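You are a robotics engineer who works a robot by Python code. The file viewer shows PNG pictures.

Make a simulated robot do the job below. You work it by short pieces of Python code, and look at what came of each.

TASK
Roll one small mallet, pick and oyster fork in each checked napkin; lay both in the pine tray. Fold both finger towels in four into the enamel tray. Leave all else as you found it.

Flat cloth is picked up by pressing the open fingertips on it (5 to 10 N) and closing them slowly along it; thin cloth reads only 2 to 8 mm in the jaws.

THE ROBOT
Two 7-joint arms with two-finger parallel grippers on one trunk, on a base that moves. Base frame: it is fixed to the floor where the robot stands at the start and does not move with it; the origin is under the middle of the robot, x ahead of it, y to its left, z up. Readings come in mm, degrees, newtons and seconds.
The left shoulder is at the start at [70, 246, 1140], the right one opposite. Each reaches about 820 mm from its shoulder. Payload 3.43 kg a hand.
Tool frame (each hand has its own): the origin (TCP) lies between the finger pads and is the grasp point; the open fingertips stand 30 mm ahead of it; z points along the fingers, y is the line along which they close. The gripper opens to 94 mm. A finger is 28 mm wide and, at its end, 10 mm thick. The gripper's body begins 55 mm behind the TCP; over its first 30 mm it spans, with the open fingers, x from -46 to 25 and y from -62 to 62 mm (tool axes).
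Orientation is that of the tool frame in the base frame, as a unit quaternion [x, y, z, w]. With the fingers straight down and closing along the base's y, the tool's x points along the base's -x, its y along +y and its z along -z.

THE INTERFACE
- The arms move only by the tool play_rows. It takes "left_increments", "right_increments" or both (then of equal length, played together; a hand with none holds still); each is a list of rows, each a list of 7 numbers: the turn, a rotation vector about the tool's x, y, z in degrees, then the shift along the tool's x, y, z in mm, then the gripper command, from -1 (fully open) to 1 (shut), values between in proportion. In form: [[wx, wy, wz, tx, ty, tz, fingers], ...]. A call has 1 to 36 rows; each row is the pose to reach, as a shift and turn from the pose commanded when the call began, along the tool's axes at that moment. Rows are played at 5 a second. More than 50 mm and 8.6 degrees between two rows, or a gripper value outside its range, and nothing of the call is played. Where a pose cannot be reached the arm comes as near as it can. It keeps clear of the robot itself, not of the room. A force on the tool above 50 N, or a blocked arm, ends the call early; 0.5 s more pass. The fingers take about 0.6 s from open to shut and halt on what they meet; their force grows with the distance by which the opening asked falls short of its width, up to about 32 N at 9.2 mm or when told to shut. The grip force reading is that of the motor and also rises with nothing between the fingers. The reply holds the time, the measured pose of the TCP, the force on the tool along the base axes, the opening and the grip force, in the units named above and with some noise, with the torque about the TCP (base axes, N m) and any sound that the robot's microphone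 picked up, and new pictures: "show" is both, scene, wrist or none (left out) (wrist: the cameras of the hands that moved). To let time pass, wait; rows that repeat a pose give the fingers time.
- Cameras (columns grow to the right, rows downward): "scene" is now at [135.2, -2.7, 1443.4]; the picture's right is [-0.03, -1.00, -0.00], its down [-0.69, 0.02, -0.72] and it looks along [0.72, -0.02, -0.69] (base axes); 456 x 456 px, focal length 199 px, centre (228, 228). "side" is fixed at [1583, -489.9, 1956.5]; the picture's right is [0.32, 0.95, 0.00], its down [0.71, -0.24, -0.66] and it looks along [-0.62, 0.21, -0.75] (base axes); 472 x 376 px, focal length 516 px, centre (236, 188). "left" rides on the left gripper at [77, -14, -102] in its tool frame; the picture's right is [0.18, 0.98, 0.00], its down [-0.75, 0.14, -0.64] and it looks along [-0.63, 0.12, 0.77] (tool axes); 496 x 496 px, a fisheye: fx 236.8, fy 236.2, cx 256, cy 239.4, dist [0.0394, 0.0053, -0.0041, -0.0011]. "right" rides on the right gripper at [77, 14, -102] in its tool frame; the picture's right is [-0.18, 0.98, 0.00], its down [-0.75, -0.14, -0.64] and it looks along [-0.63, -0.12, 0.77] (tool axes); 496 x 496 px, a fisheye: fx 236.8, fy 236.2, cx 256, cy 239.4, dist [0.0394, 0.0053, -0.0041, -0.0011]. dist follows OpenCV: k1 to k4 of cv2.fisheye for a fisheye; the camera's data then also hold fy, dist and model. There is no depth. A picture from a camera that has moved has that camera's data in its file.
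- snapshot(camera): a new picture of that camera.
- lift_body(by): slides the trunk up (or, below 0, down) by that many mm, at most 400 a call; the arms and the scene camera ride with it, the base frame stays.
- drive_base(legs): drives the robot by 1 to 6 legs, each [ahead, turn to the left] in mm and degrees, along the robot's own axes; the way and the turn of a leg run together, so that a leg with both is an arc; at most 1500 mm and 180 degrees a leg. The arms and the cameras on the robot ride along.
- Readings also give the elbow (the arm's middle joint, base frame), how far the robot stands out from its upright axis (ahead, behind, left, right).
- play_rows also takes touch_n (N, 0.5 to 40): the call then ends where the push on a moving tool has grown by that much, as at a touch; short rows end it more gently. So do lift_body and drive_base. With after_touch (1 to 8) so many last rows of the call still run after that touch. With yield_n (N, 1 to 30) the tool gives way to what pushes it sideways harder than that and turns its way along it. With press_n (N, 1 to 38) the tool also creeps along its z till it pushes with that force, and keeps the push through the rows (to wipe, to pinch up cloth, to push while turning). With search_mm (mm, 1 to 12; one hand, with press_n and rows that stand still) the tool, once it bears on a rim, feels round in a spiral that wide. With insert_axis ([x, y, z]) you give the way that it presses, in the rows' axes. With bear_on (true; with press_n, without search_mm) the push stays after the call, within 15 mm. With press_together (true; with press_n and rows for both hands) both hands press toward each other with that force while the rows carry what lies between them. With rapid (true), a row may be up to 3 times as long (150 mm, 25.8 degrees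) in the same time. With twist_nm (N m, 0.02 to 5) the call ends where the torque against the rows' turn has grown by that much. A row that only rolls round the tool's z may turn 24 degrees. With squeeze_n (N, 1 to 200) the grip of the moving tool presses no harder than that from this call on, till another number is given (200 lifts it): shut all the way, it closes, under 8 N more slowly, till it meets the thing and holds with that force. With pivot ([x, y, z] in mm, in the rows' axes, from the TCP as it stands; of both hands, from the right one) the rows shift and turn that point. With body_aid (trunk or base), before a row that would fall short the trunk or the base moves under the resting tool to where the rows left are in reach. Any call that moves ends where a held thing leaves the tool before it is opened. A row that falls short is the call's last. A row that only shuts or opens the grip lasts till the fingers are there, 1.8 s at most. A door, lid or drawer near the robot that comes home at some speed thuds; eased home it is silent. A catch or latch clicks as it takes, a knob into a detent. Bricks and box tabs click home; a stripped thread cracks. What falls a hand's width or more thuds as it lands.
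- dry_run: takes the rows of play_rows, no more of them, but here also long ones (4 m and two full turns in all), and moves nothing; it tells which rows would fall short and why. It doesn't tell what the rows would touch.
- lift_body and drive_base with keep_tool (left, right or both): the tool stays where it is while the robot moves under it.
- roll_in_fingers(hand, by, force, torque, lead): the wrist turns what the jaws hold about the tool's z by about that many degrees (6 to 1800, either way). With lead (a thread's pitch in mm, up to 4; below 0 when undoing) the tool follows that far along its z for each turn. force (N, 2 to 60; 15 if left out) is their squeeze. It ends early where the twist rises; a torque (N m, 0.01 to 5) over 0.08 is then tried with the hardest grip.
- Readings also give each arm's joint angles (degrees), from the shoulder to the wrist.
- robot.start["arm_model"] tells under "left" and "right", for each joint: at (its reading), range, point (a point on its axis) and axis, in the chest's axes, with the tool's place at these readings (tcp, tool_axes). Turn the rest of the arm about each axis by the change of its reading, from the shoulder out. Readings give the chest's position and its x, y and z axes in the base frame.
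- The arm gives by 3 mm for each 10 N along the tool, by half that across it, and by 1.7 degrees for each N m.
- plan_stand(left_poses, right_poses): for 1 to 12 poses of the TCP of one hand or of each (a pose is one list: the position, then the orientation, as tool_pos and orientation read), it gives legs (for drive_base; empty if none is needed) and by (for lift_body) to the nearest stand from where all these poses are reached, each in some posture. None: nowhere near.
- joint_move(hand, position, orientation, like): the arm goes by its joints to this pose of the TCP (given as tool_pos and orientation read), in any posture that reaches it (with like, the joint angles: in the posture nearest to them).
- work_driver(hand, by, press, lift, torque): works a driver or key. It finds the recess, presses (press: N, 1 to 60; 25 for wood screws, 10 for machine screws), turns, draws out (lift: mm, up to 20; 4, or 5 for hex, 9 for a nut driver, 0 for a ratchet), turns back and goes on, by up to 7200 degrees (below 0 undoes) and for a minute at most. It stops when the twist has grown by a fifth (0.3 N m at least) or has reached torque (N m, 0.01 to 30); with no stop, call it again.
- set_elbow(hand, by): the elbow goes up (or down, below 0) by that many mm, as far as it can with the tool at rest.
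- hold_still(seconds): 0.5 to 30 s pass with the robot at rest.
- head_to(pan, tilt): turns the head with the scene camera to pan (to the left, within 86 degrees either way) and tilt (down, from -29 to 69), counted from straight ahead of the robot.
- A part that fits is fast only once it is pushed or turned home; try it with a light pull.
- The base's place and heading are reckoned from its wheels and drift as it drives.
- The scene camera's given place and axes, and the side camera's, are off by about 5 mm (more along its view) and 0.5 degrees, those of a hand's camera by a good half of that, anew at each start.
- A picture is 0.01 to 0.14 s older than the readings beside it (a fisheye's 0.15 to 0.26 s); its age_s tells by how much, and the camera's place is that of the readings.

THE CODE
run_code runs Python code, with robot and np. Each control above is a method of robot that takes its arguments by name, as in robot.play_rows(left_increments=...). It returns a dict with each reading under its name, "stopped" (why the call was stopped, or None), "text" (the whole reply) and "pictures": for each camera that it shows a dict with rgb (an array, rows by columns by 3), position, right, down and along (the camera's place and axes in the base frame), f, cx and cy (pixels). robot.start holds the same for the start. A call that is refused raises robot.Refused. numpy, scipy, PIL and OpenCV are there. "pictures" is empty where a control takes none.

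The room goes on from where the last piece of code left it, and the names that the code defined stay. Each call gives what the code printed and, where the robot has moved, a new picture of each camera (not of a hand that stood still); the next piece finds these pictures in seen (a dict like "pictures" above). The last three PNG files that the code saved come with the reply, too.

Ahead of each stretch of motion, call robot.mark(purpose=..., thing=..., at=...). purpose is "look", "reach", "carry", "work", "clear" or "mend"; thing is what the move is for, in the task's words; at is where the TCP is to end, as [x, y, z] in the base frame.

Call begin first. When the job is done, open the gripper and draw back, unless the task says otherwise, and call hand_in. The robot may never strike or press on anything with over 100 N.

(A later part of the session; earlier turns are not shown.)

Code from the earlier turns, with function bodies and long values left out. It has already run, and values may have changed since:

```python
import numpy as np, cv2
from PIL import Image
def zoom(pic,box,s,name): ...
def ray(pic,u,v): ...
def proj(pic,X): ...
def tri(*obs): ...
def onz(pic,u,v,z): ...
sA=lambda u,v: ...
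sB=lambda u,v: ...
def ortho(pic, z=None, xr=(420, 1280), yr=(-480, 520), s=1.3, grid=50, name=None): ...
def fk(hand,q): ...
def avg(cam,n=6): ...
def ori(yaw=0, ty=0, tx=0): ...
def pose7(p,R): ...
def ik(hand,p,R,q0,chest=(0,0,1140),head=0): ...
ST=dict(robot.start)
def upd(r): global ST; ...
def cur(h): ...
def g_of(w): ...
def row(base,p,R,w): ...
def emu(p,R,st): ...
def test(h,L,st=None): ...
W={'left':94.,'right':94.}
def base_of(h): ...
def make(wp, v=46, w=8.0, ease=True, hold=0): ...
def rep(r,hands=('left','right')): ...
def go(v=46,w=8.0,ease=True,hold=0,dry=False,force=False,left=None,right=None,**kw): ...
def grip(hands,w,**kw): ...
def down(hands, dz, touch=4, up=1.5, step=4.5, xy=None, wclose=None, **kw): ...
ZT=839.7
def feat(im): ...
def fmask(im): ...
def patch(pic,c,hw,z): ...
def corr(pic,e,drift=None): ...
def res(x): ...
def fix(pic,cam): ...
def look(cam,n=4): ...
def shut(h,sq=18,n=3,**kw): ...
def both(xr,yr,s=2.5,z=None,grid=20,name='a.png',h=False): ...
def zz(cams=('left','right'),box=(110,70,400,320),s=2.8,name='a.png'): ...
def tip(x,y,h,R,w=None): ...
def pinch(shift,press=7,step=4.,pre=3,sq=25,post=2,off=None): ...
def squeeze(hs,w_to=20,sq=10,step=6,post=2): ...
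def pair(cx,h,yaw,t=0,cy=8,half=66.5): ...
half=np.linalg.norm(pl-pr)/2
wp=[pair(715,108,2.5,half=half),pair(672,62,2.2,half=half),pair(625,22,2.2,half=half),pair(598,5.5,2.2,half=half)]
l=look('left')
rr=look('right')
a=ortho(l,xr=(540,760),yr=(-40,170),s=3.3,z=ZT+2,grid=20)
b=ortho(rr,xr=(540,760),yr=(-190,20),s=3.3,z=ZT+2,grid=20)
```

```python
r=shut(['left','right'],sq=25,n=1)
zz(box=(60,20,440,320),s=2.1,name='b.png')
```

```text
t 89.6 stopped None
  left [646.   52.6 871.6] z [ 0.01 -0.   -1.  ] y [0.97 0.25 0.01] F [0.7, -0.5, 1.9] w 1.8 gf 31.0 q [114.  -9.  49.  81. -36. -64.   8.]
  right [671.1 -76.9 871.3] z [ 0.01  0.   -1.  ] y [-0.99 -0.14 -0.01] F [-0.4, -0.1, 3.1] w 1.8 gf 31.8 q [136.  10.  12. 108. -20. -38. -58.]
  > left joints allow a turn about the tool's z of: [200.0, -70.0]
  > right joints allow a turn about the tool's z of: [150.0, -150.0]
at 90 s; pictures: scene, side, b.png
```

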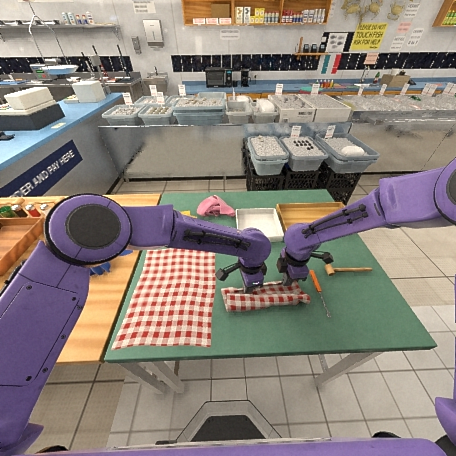

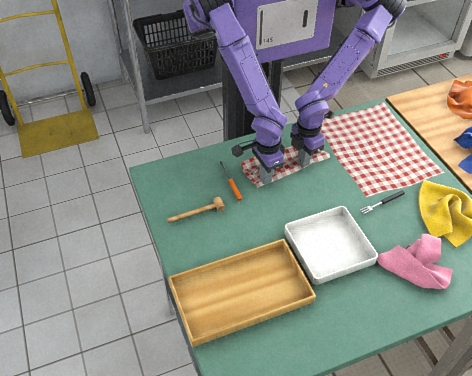

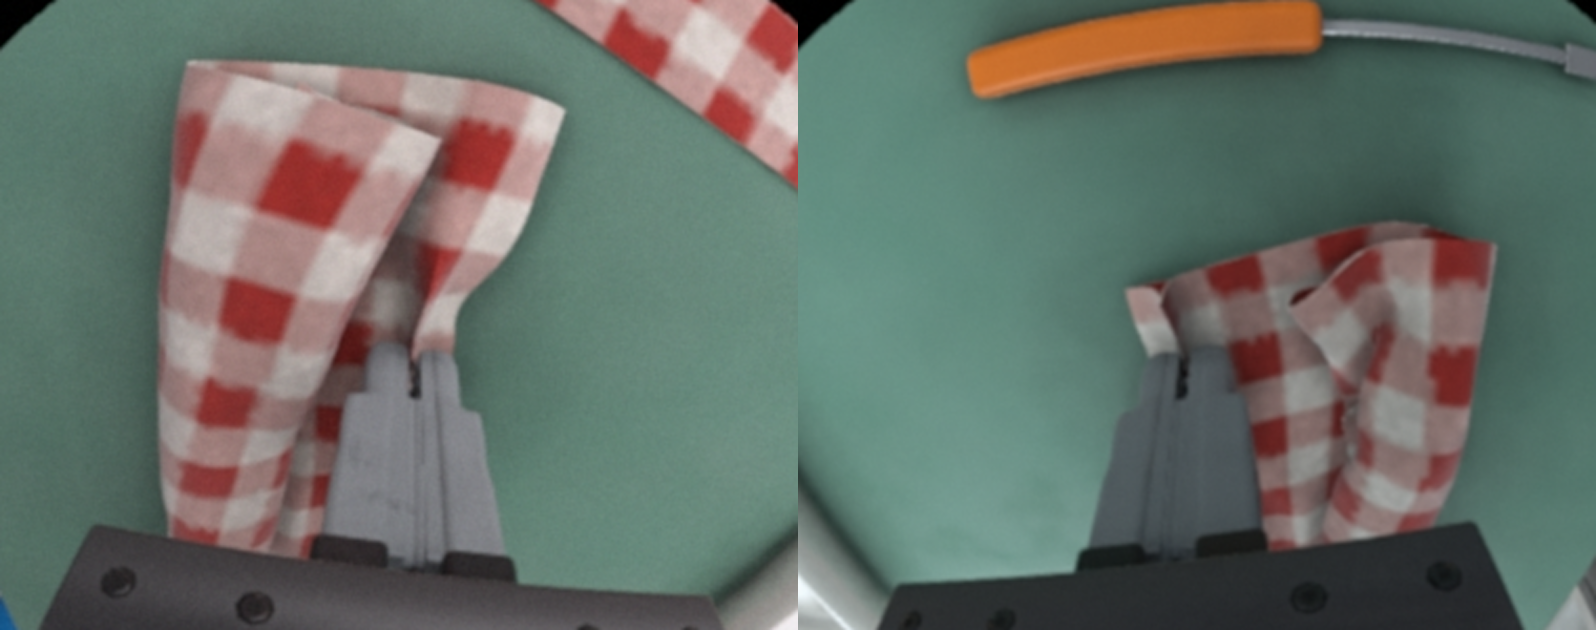

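```python
L=[tip(645,52.5,14,ori(-77,3)),tip(633,51,32,ori(-79,14)),tip(614,49,39,ori(-81,24)),tip(597,47,35,ori(-82,30))]
Rr=[tip(668,-77,20,ori(98,2)),tip(638,-81,54,ori(97,8)),tip(594,-86,54,ori(96,10)),tip(564,-89,24,ori(96,8))]
robot.mark(purpose='work',thing='checked napkin: wind the loose end over the roll',at=[560,-89,893])
go(left=L,right=Rr,v=20,w=5)
zz(box=(60,20,440,320),s=2.1,name='b.png');zoom(avg('side'),(190,90,370,240),6,'a.png')
```

```text
t 92.6 stopped None
  left [580.6  44.6 900.6] z [ 0.49 -0.01 -0.87] y [0.86 0.14 0.49] F [-3.0, -6.1, -2.0] w 1.8 gf 30.7 q [122.  -7.  58. 111. -83. -68.  55.]
  right [561.2 -86.9 894. ] z [ 0.15  0.01 -0.99] y [-0.98 -0.1  -0.15] F [3.2, 8.6, 1.9] w 1.8 gf 32.3 q [155.   2.   7. 138. -30. -12. -53.]
  > left joints allow a turn about the tool's z of: [230.0, -120.0]
  > right joints allow a turn about the tool's z of: [190.0, -170.0]
at 94 s; pictures: scene, right, left, side, b.png, a.png
```

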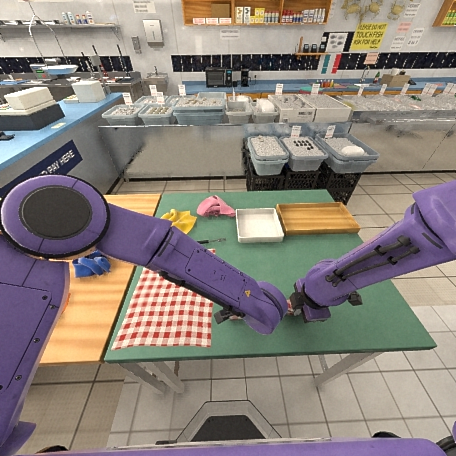

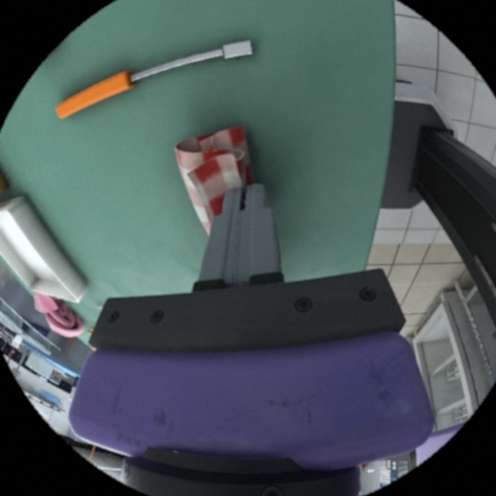

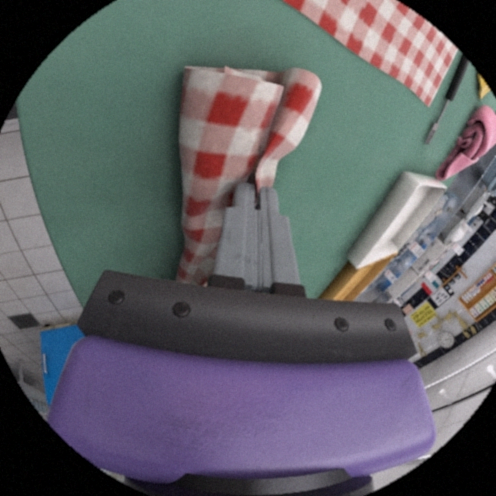

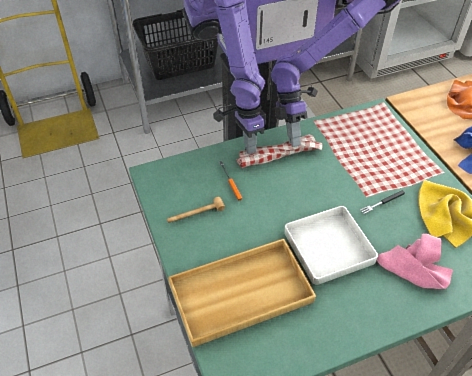

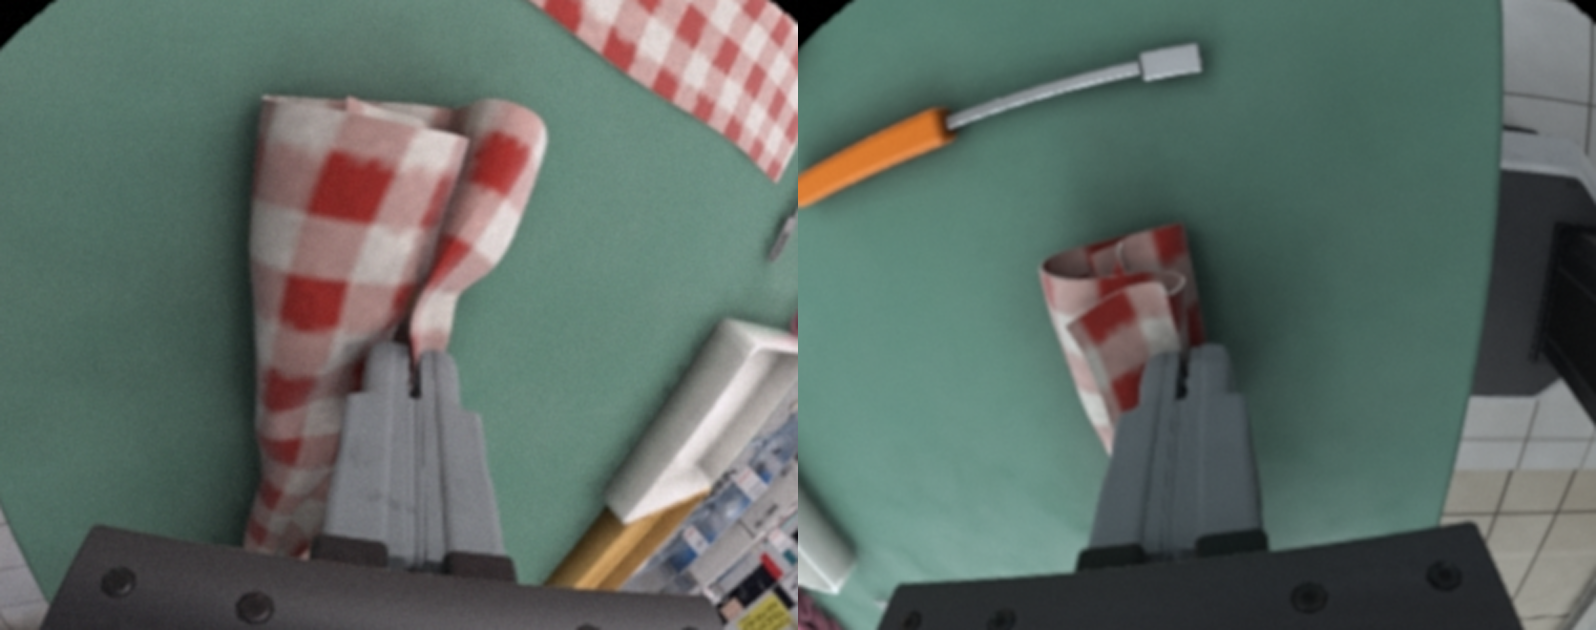

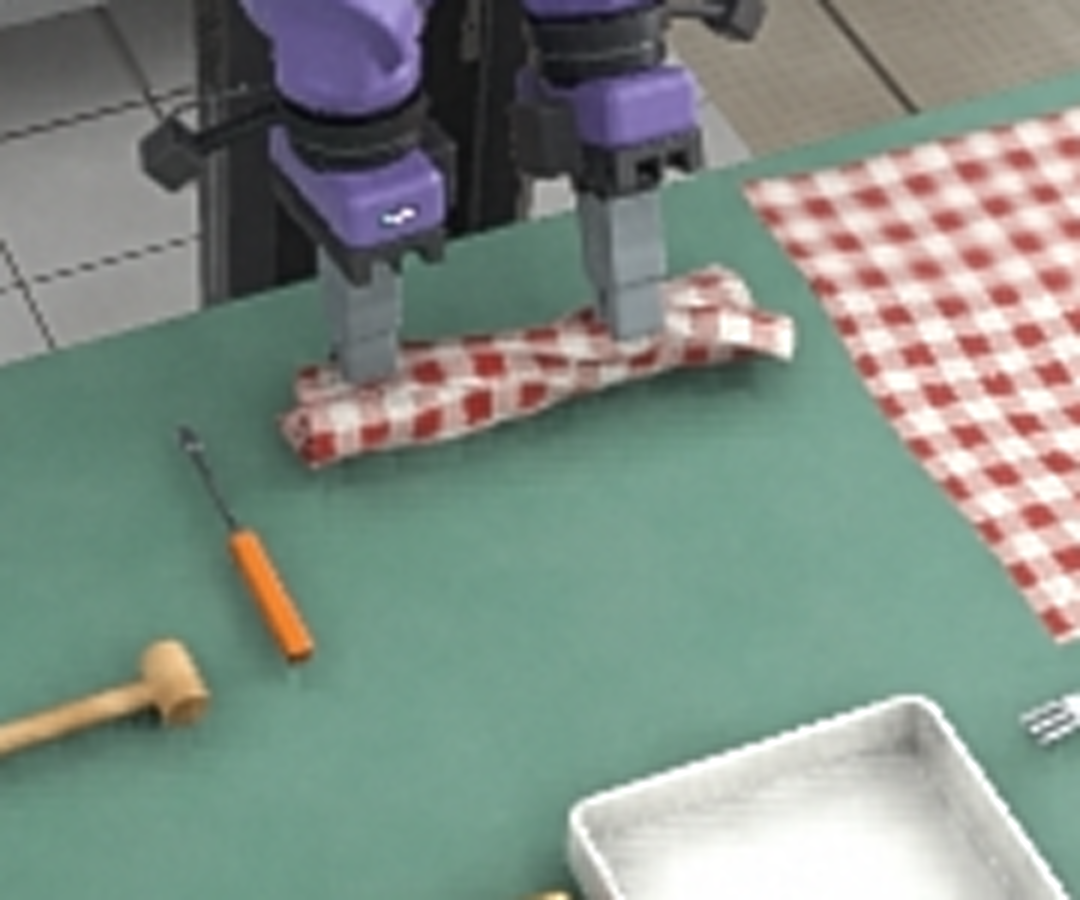

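```python
robot.mark(purpose='clear',thing='napkin roll',at=[560,-100,940])
grip(['left','right'],13)
go(left=[tip(580,48,52,ori(-82,27),14),tip(575,85,80,ori(-84,10),40)],right=[tip(555,-89,42,ori(96,6),14),tip(570,-80,78,ori(96,0),50)],v=30,w=6)
l=look('left');rr=look('right')
a=ortho(l,xr=(490,700),yr=(-40,170),s=3.3,z=ZT+15,grid=20);b=ortho(rr,xr=(490,700),yr=(-190,20),s=3.3,z=ZT+15,grid=20)
Image.fromarray(np.hstack([a,b])).save('c.png');zz(box=(60,20,440,320),s=2.1,name='b.png');zoom(avg('side'),(190,90,370,240),6,'a.png')
```

```text
t 96.5 stopped None
  left [579.3  43.7 899.6] z [ 0.49 -0.02 -0.87] y [0.86 0.14 0.49] F [0.0, 2.4, -1.6] w 12.8 gf 0.2 q [122.  -8.  58. 111. -84. -67.  56.]
  right [561.8 -85.9 894.7] z [ 0.15  0.01 -0.99] y [-0.98 -0.1  -0.15] F [-0.2, 0.0, 0.5] w 12.8 gf 0.1 q [155.   2.   7. 138. -30. -11. -53.]
  > left joints allow a turn about the tool's z of: [230.0, -110.0]
  > right joints allow a turn about the tool's z of: [180.0, -170.0]
t 98.3 stopped None
  left [571.5  87.6 950.1] z [ 0.18  0.02 -0.98] y [0.98 0.11 0.18] F [0.0, 0.4, -0.7] w 39.8 gf 0.0 q [121.   8.  65. 111. -56. -75.  30.]
  right [568.8 -82.5 945.3] z [-0.02 -0.02 -1.  ] y [-0.99 -0.11  0.02] F [0.1, -0.2, -0.2] w 49.9 gf 0.0 q [160.  12.  11. 131. -18. -41. -52.]
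  > left joints allow a turn about the tool's z of: [220.0, -180.0]
  > right joints allow a turn about the tool's z of: [140.0, -170.0]
at 98 s; pictures: scene, right, left, side, c.png, b.png, a.png
```

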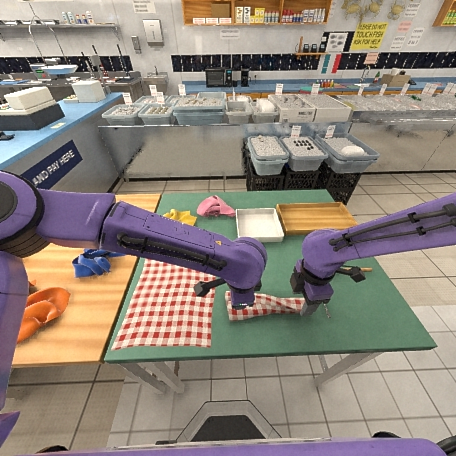

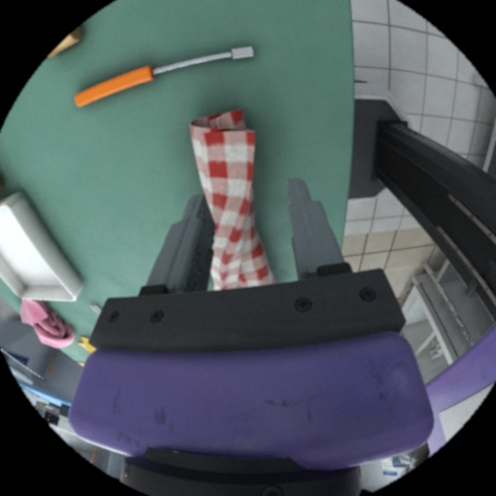

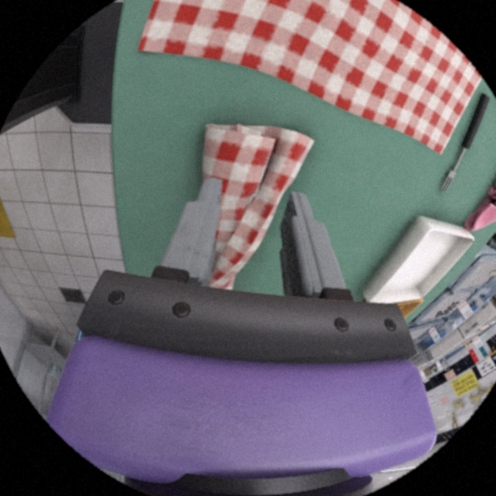

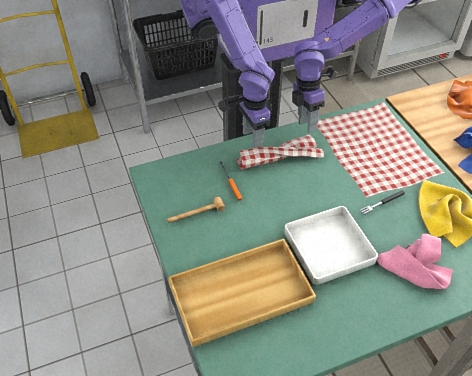

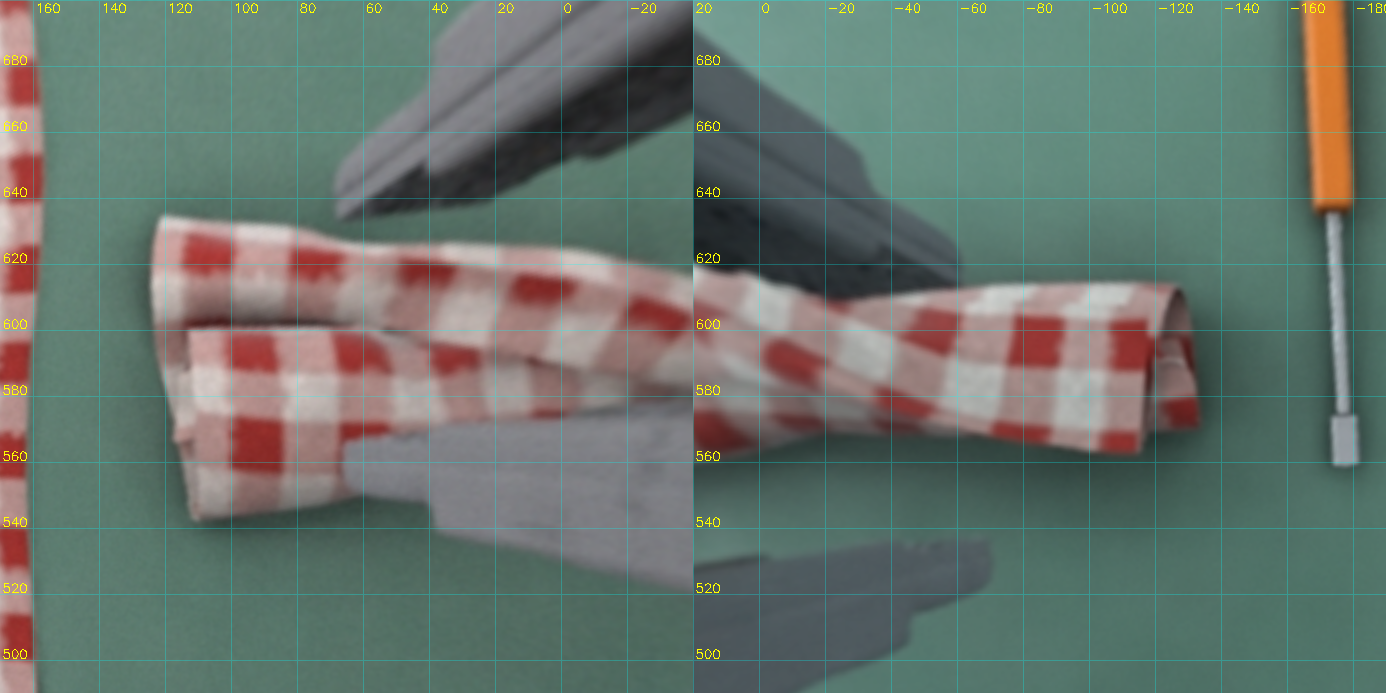

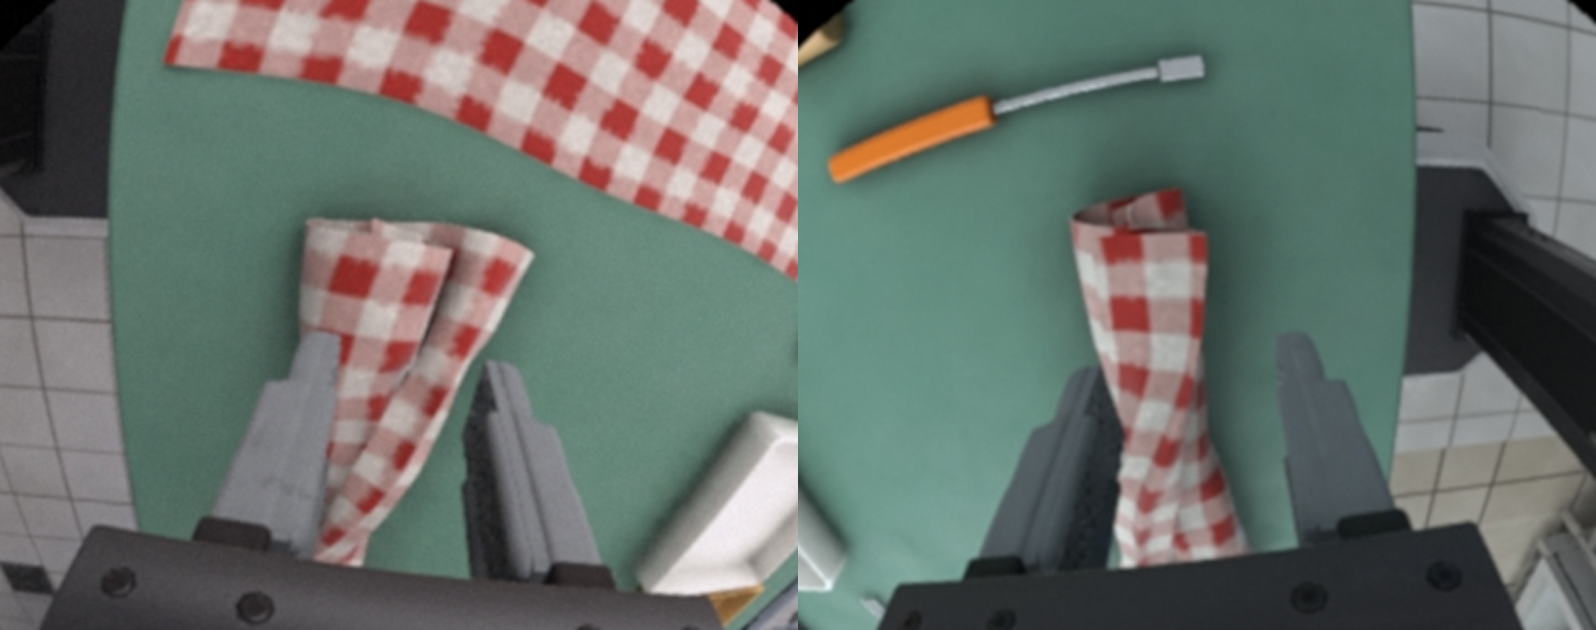

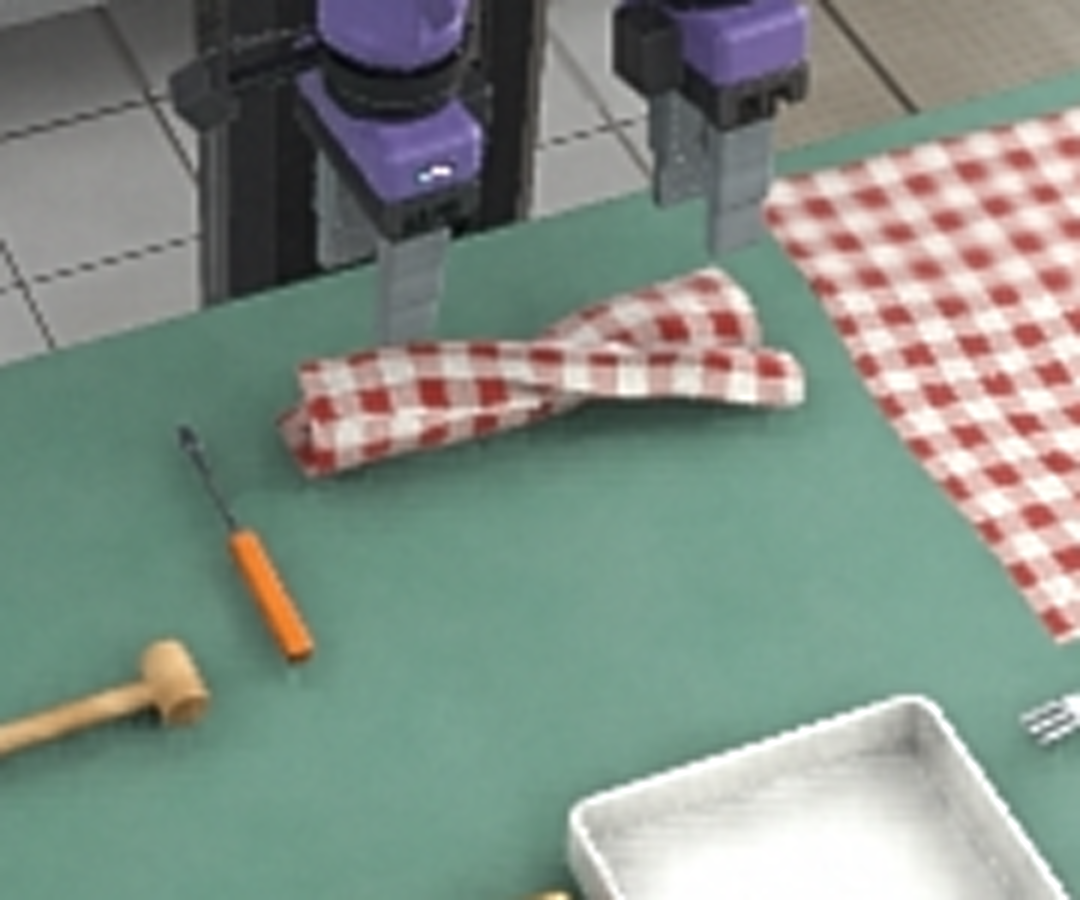

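```python
sd=look('side',8);sc=look('scene',6)
print(tri((l,313.5,141.5),(sd,323.5,155)))
print(tri((l,274,138.5),(sd,316,145)))
zoom(l,(180,100,340,260),6,'a.png');zoom(sd,(280,125,340,170),16,'b.png');zoom(sc,(215,280,315,335),11,'c.png')
```

```text
(array([638.5, 121.2, 849.1]), [2.3, 2.3])
(array([599.2, 114.5, 856.9]), [1.5, 1.5])
at 98 s; pictures: a.png, b.png, c.png
```

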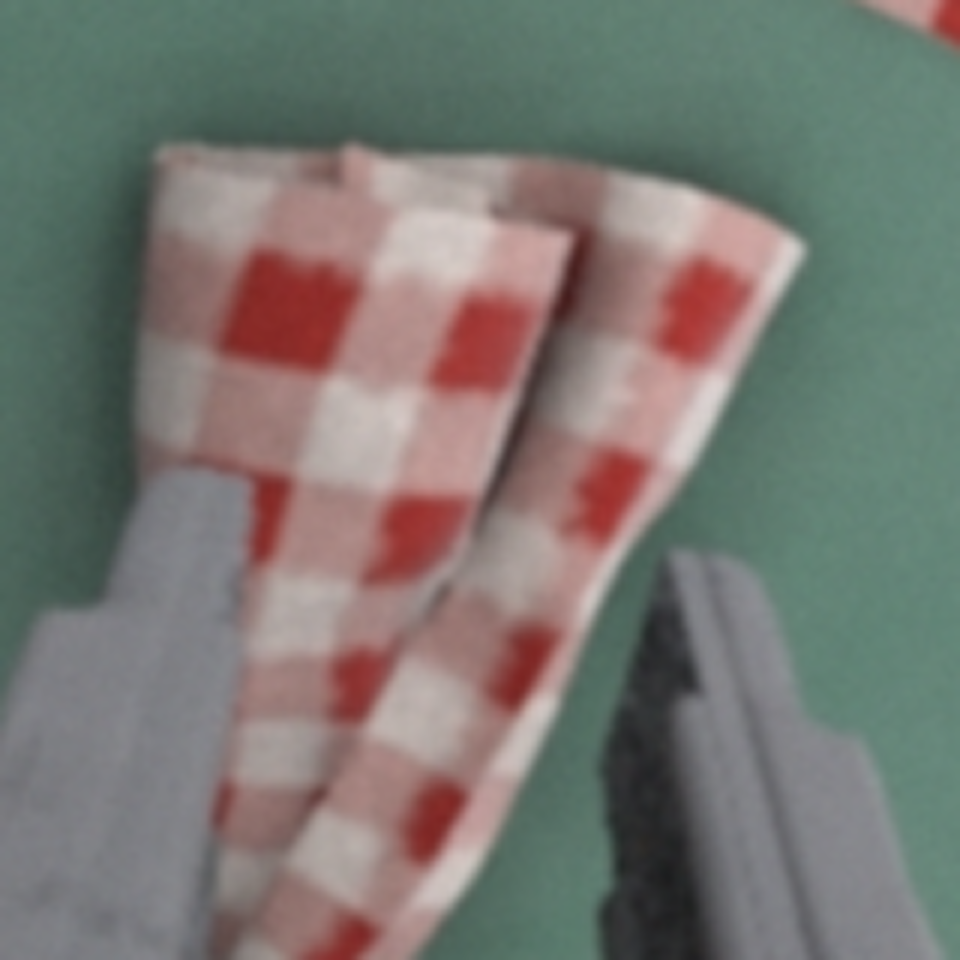

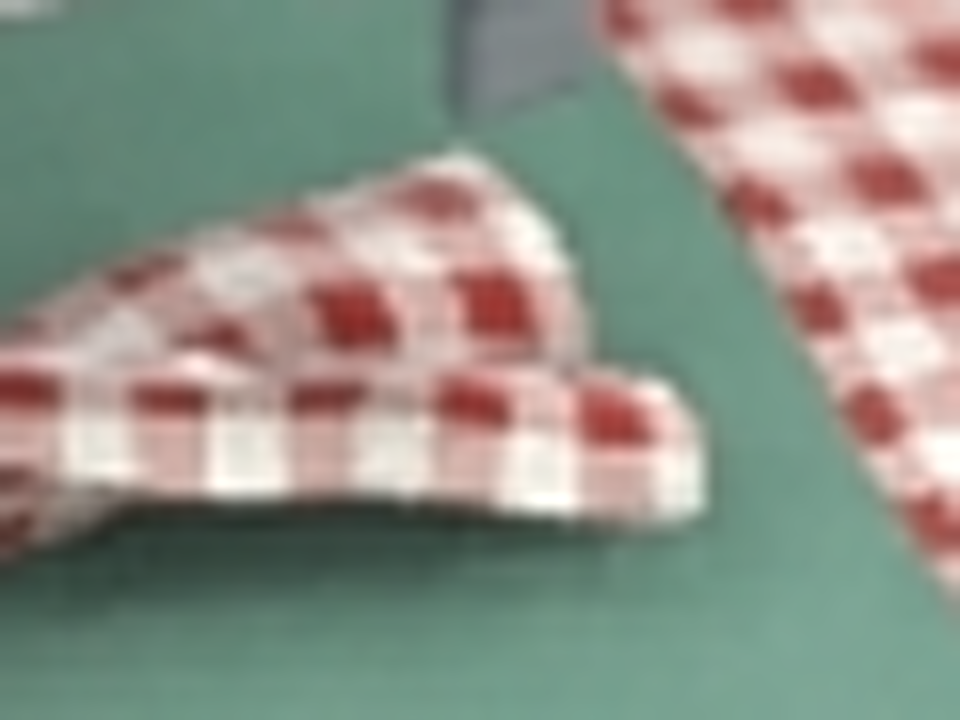

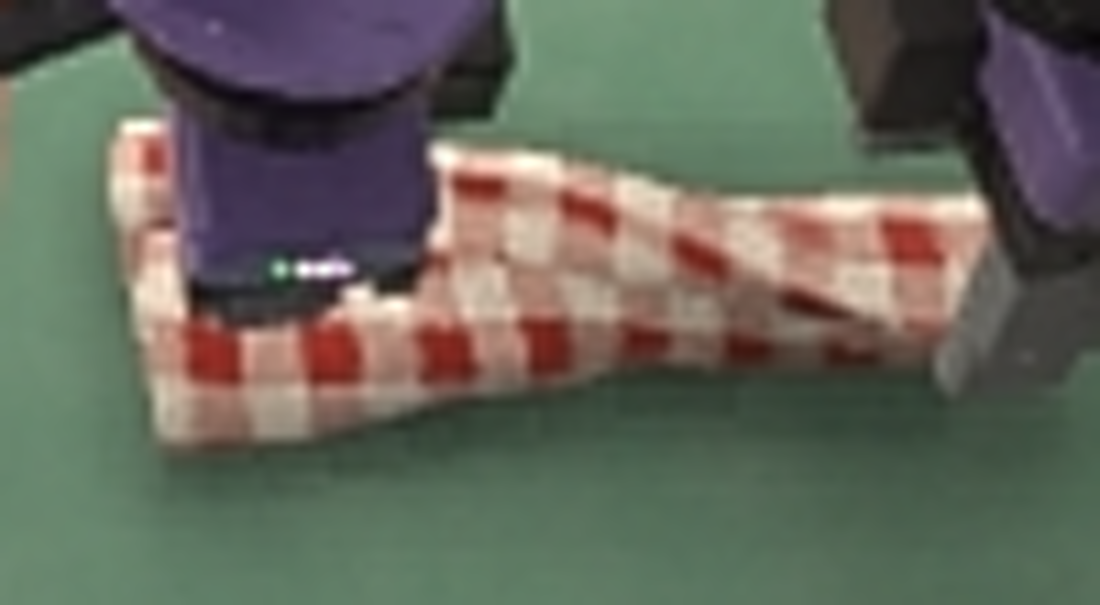

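```python
robot.mark(purpose='reach',thing='napkin roll and its loose corner',at=[590,-27,873])
go(left=[tip(612,102,55,ori(-90,2),42),tip(625,104,30,ori(-91,0),42)],right=[tip(586,-36,58,ori(93,0),66),tip(590,-27,30,ori(92,0),66)],v=30,w=6)
zz(box=(60,20,440,320),s=2.1,name='b.png')
```

```text
t 99.9 stopped None
  left [625.1 104.1 900.2] z [ 0.  0. -1.] y [ 1.   -0.01  0.  ] F [0.0, -0.1, 0.2] w 39.8 gf 0.1 q [107.  10.  64.  96. -52. -79.   7.]
  right [590.4 -26.6 899.9] z [ 0. -0. -1.] y [-1.   -0.03  0.  ] F [-0.1, -0.2, 0.3] w 65.9 gf 0.1 q [148.   2.  17. 124. -16. -32. -46.]
  > left joints allow a turn about the tool's z of: [200.0, -190.0]
  > right joints allow a turn about the tool's z of: [100.0, -170.0]
at 100 s; pictures: scene, right, left, side, b.png
```

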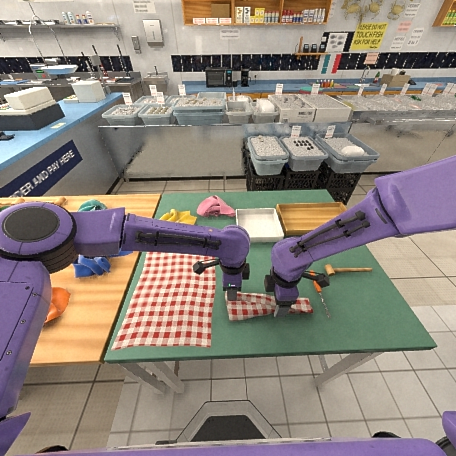

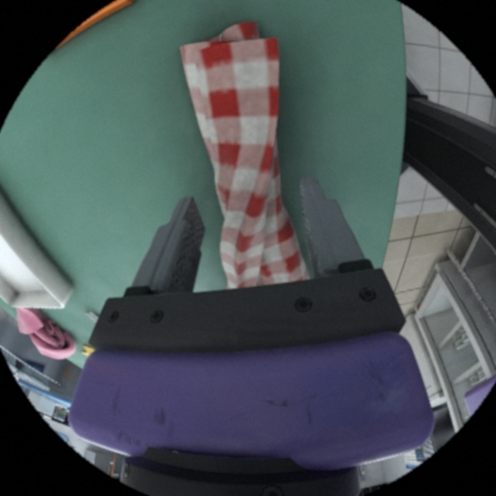

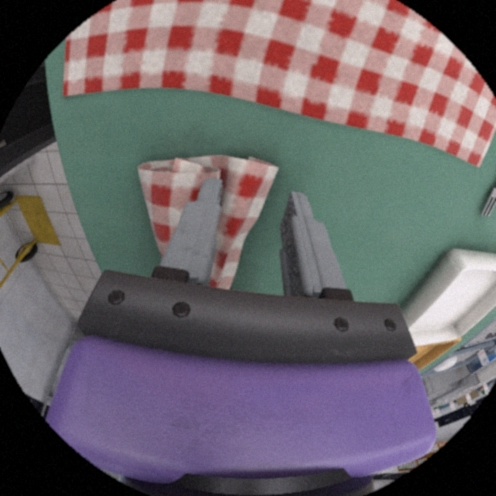

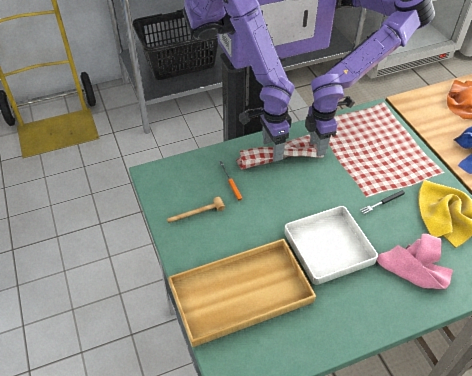

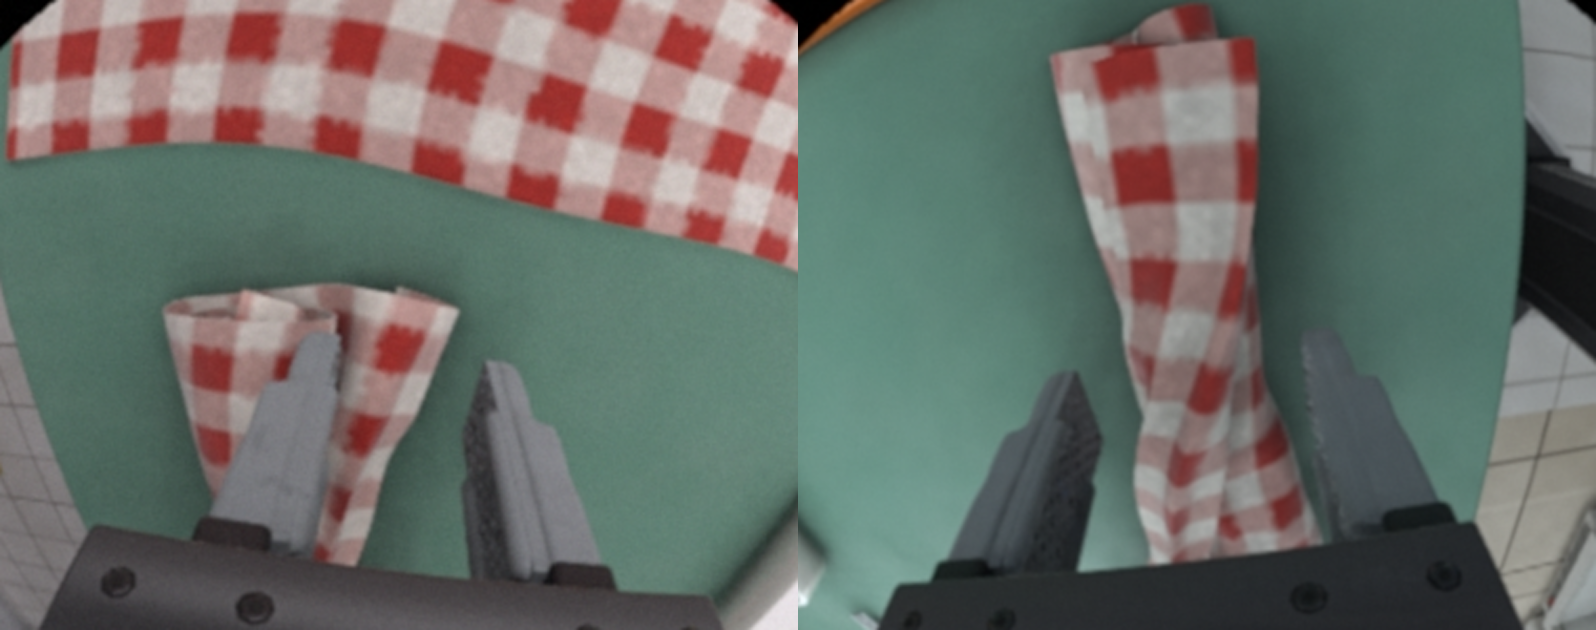

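```python
go(left=[tip(629,105,20,ori(-91,0),40),tip(629,105,3,ori(-91,0),40)],right=[tip(589.5,-27,20,ori(92,0),64),tip(589.5,-27,2.5,ori(92,0),62)],v=20,touch_n=6)
if ST['stopped'] is None:
    r=upd(robot.play_rows(right_increments=[[0,0,0,0,0,0,1]],squeeze_n=8));W['right']=0;rep(r,['right'])
    go(left=[tip(625,105,3,ori(-91,0),26),tip(620,105,3,ori(-91,0),0)],v=3,squeeze_n=20,ease=False,hold=2)
zz(box=(60,20,440,320),s=2.1,name='b.png')
```

```text
t 101.6 stopped None
  left [629.4 104.4 872.7] z [-0.01  0.   -1.  ] y [ 1.   -0.02 -0.01] F [0.1, -0.1, 1.2] w 39.8 gf 0.0 q [104.   9.  62.  93. -54. -76.   5.]
  right [590.1 -27.2 872.2] z [ 0. -0. -1.] y [-1.   -0.03  0.  ] F [0.2, 0.2, -0.2] w 62.9 gf 0.1 q [144.   0.  16. 123. -18. -28. -46.]
  > left joints allow a turn about the tool's z of: [190.0, -200.0]
  > right joints allow a turn about the tool's z of: [100.0, -170.0]
t 104.6 stopped None
  right [589.5 -27.6 872.3] z [ 0. -0. -1.] y [-1.   -0.04  0.  ] F [0.1, 0.5, 0.3] w 25.9 gf 8.6 q [144.   0.  16. 123. -18. -28. -46.]
  > right joints allow a turn about the tool's z of: [100.0, -170.0]
t 106.2 stopped None
  left [620.3 105.3 872.6] z [ 0.01 -0.   -1.  ] y [ 1.   -0.01  0.01] F [-0.3, -0.5, 0.0] w 6.7 gf 19.9 q [105.  10.  62.  96. -56. -75.   7.]
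  > left joints allow a turn about the tool's z of: [190.0, -200.0]
at 106 s; pictures: scene, right, left, side, b.png
```

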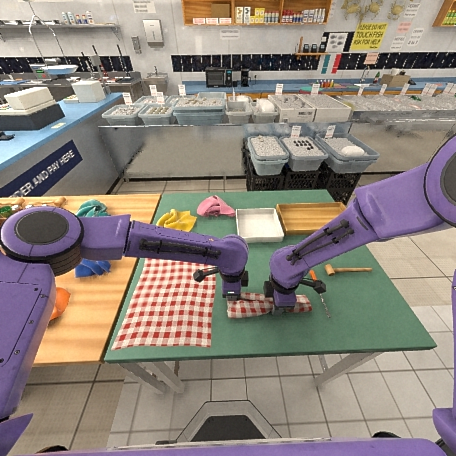

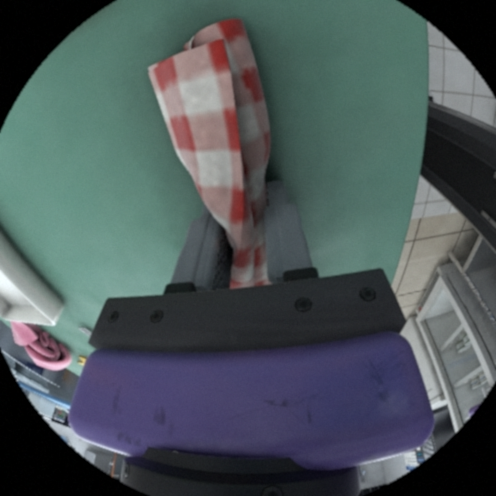

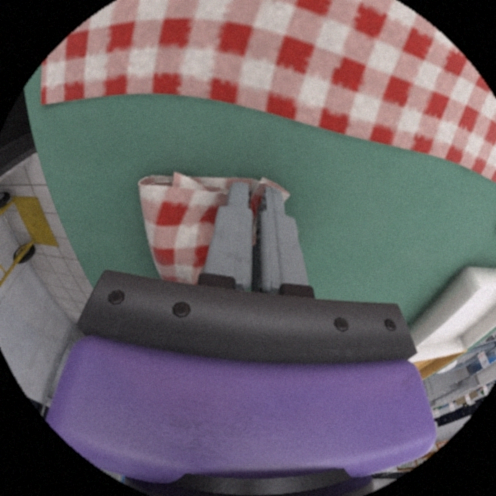

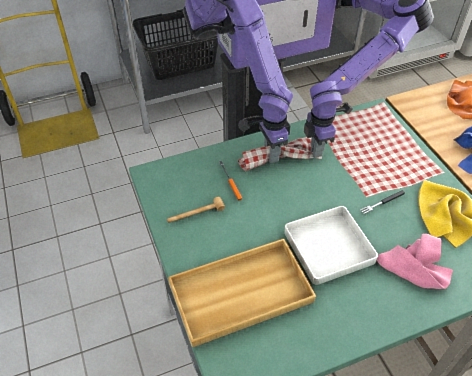

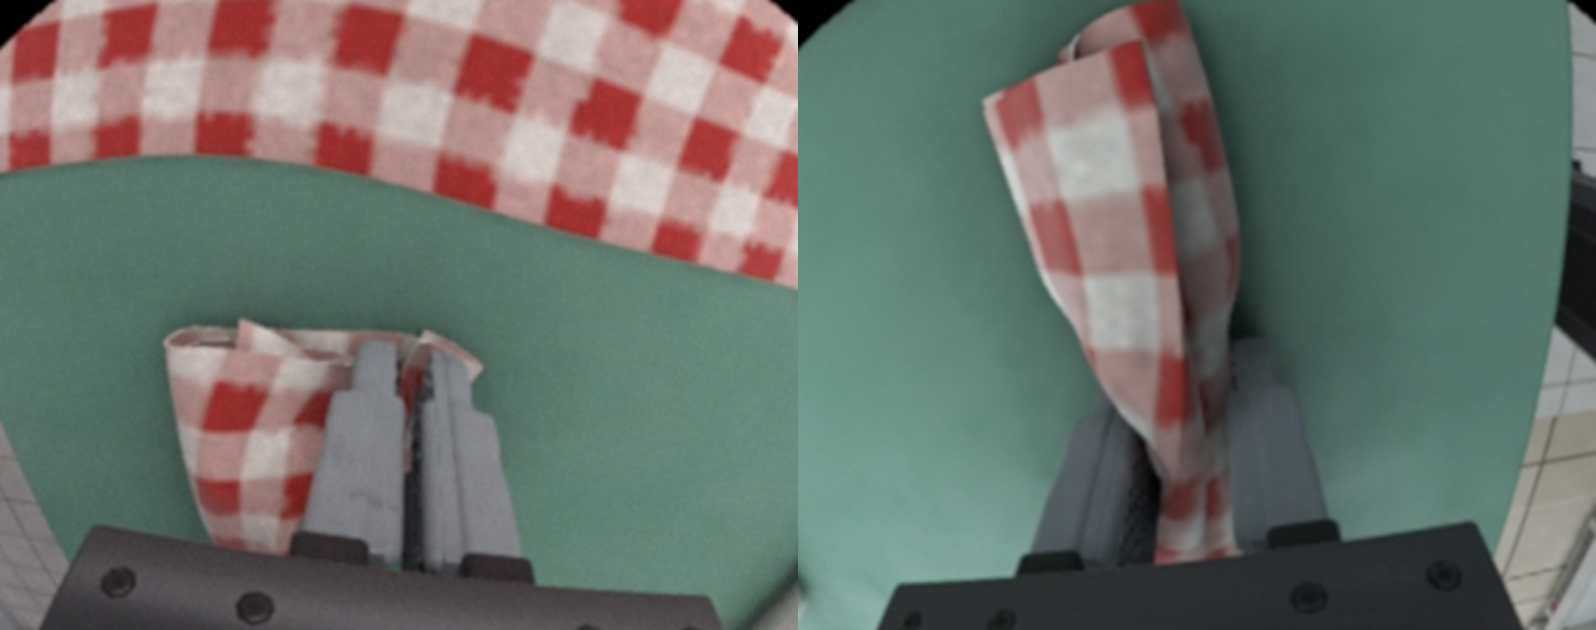

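```python
robot.mark(purpose='work',thing='checked napkin: wind the loose corner over the roll',at=[560,101,900])
go(left=[tip(617,104,18,ori(-91,3)),tip(603,102,35,ori(-91,14)),tip(585,101,38,ori(-91,24)),tip(572,101,32,ori(-91,30))],v=14,w=5)
zz(box=(60,20,440,320),s=2.1,name='b.png');zoom(avg('side'),(190,90,370,240),6,'a.png')
```

```text
t 108.6 stopped None
  left [556.6 100.6 897.7] z [ 0.5   0.   -0.87] y [ 0.87 -0.02  0.5 ] F [1.2, 2.1, -1.1] w 2.1 gf 19.3 q [122.   1.  57. 124. -89. -71.  53.]
  > left joints allow a turn about the tool's z of: [220.0, -120.0]
at 109 s; pictures: scene, left, side, b.png, a.png
```

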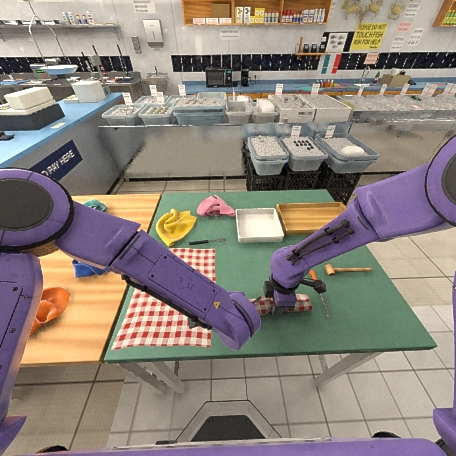

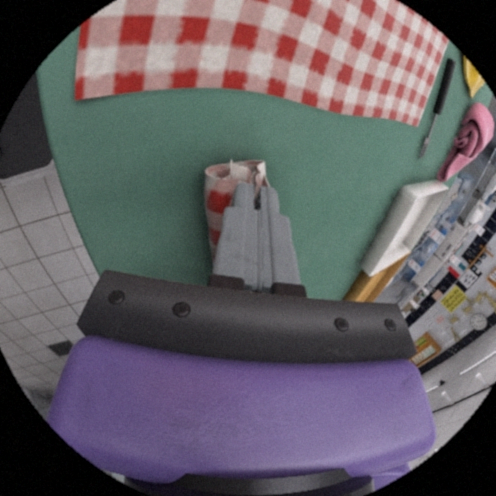

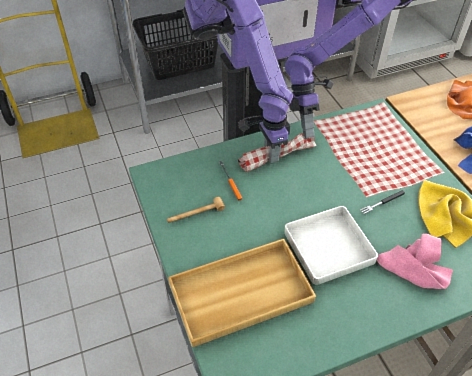

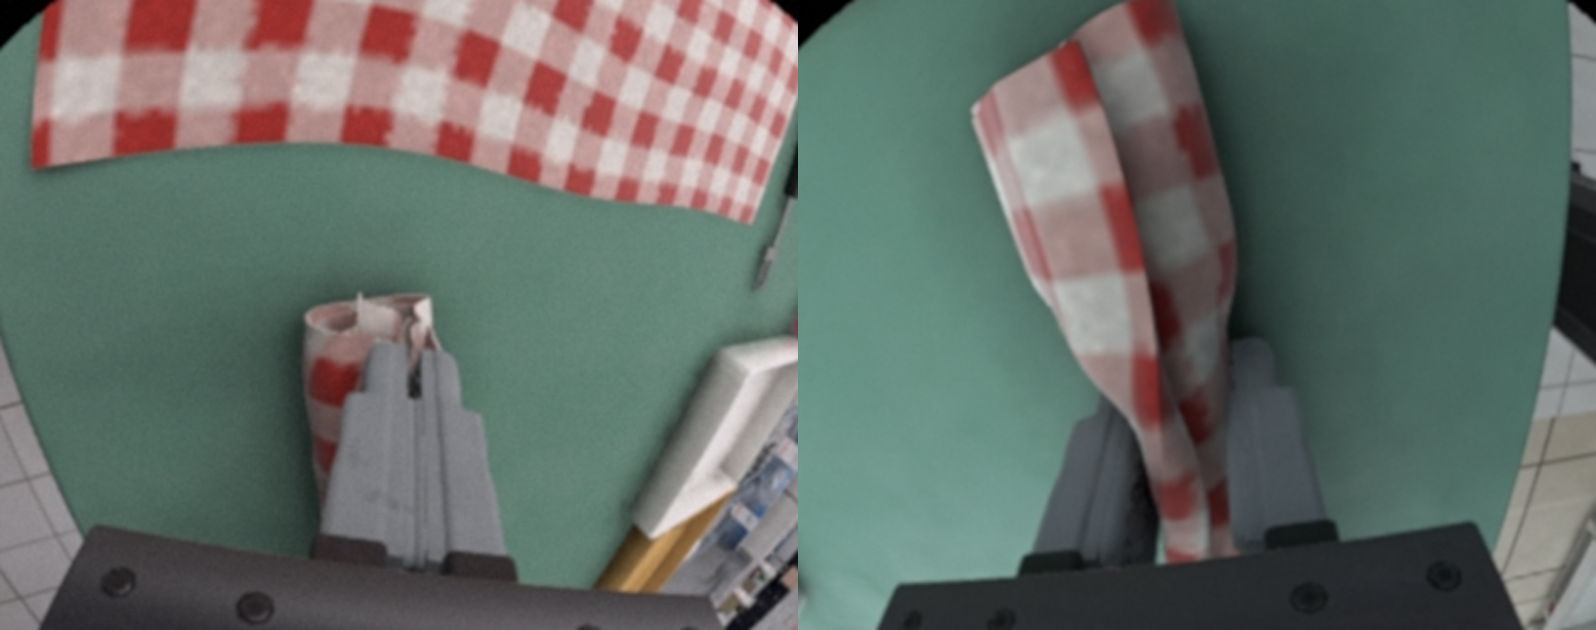

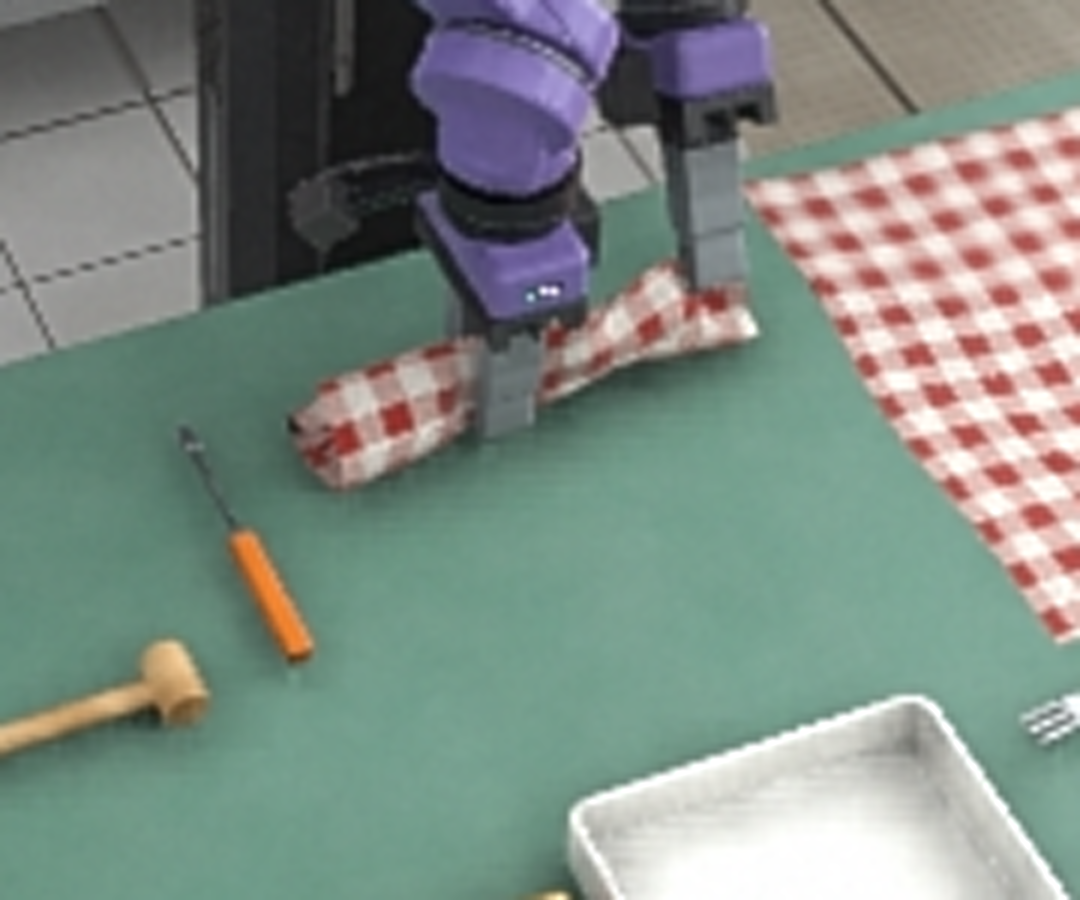

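```python
robot.mark(purpose='clear',thing='napkin roll',at=[560,150,950])
grip('left',12)
robot.mark(purpose='reach',thing='oyster fork',at=[849,228,871])
go(left=[tip(556,106,48,ori(-91,28),14),tip(570,150,90,ori(-88,12),30),tip(720,205,100,ori(-82,0),36),tip(846,228,45,ori(-79,0),34)],v=42,w=7)
zz(('right',),box=(60,0,440,320),s=2.1,name='b.png');zoom(avg('side'),(190,90,370,240),6,'a.png')
ortho(look('left'),xr=(780,920),yr=(110,330),s=4,z=ZT+8,grid=20,name='c.png');
```

```text
t 109.3 stopped None
  left [556.9 100.6 897.6] z [ 0.5   0.   -0.87] y [ 0.87 -0.02  0.5 ] F [-0.7, 2.4, -1.6] w 12.2 gf 0.1 q [122.   1.  57. 123. -89. -71.  53.]
  > left joints allow a turn about the tool's z of: [220.0, -120.0]
t 112.2 stopped None
  left [845.5 227.7 915.2] z [-0.   -0.01 -1.  ] y [ 0.98  0.18 -0.  ] F [0.1, 0.1, -0.6] w 34.7 gf 0.0 q [ 93.  -1.  64.  28. -35. -97. -26.]
  > left joints allow a turn about the tool's z of: [150.0, -200.0]
at 112 s; pictures: scene, left, side, b.png, a.png, c.png
```

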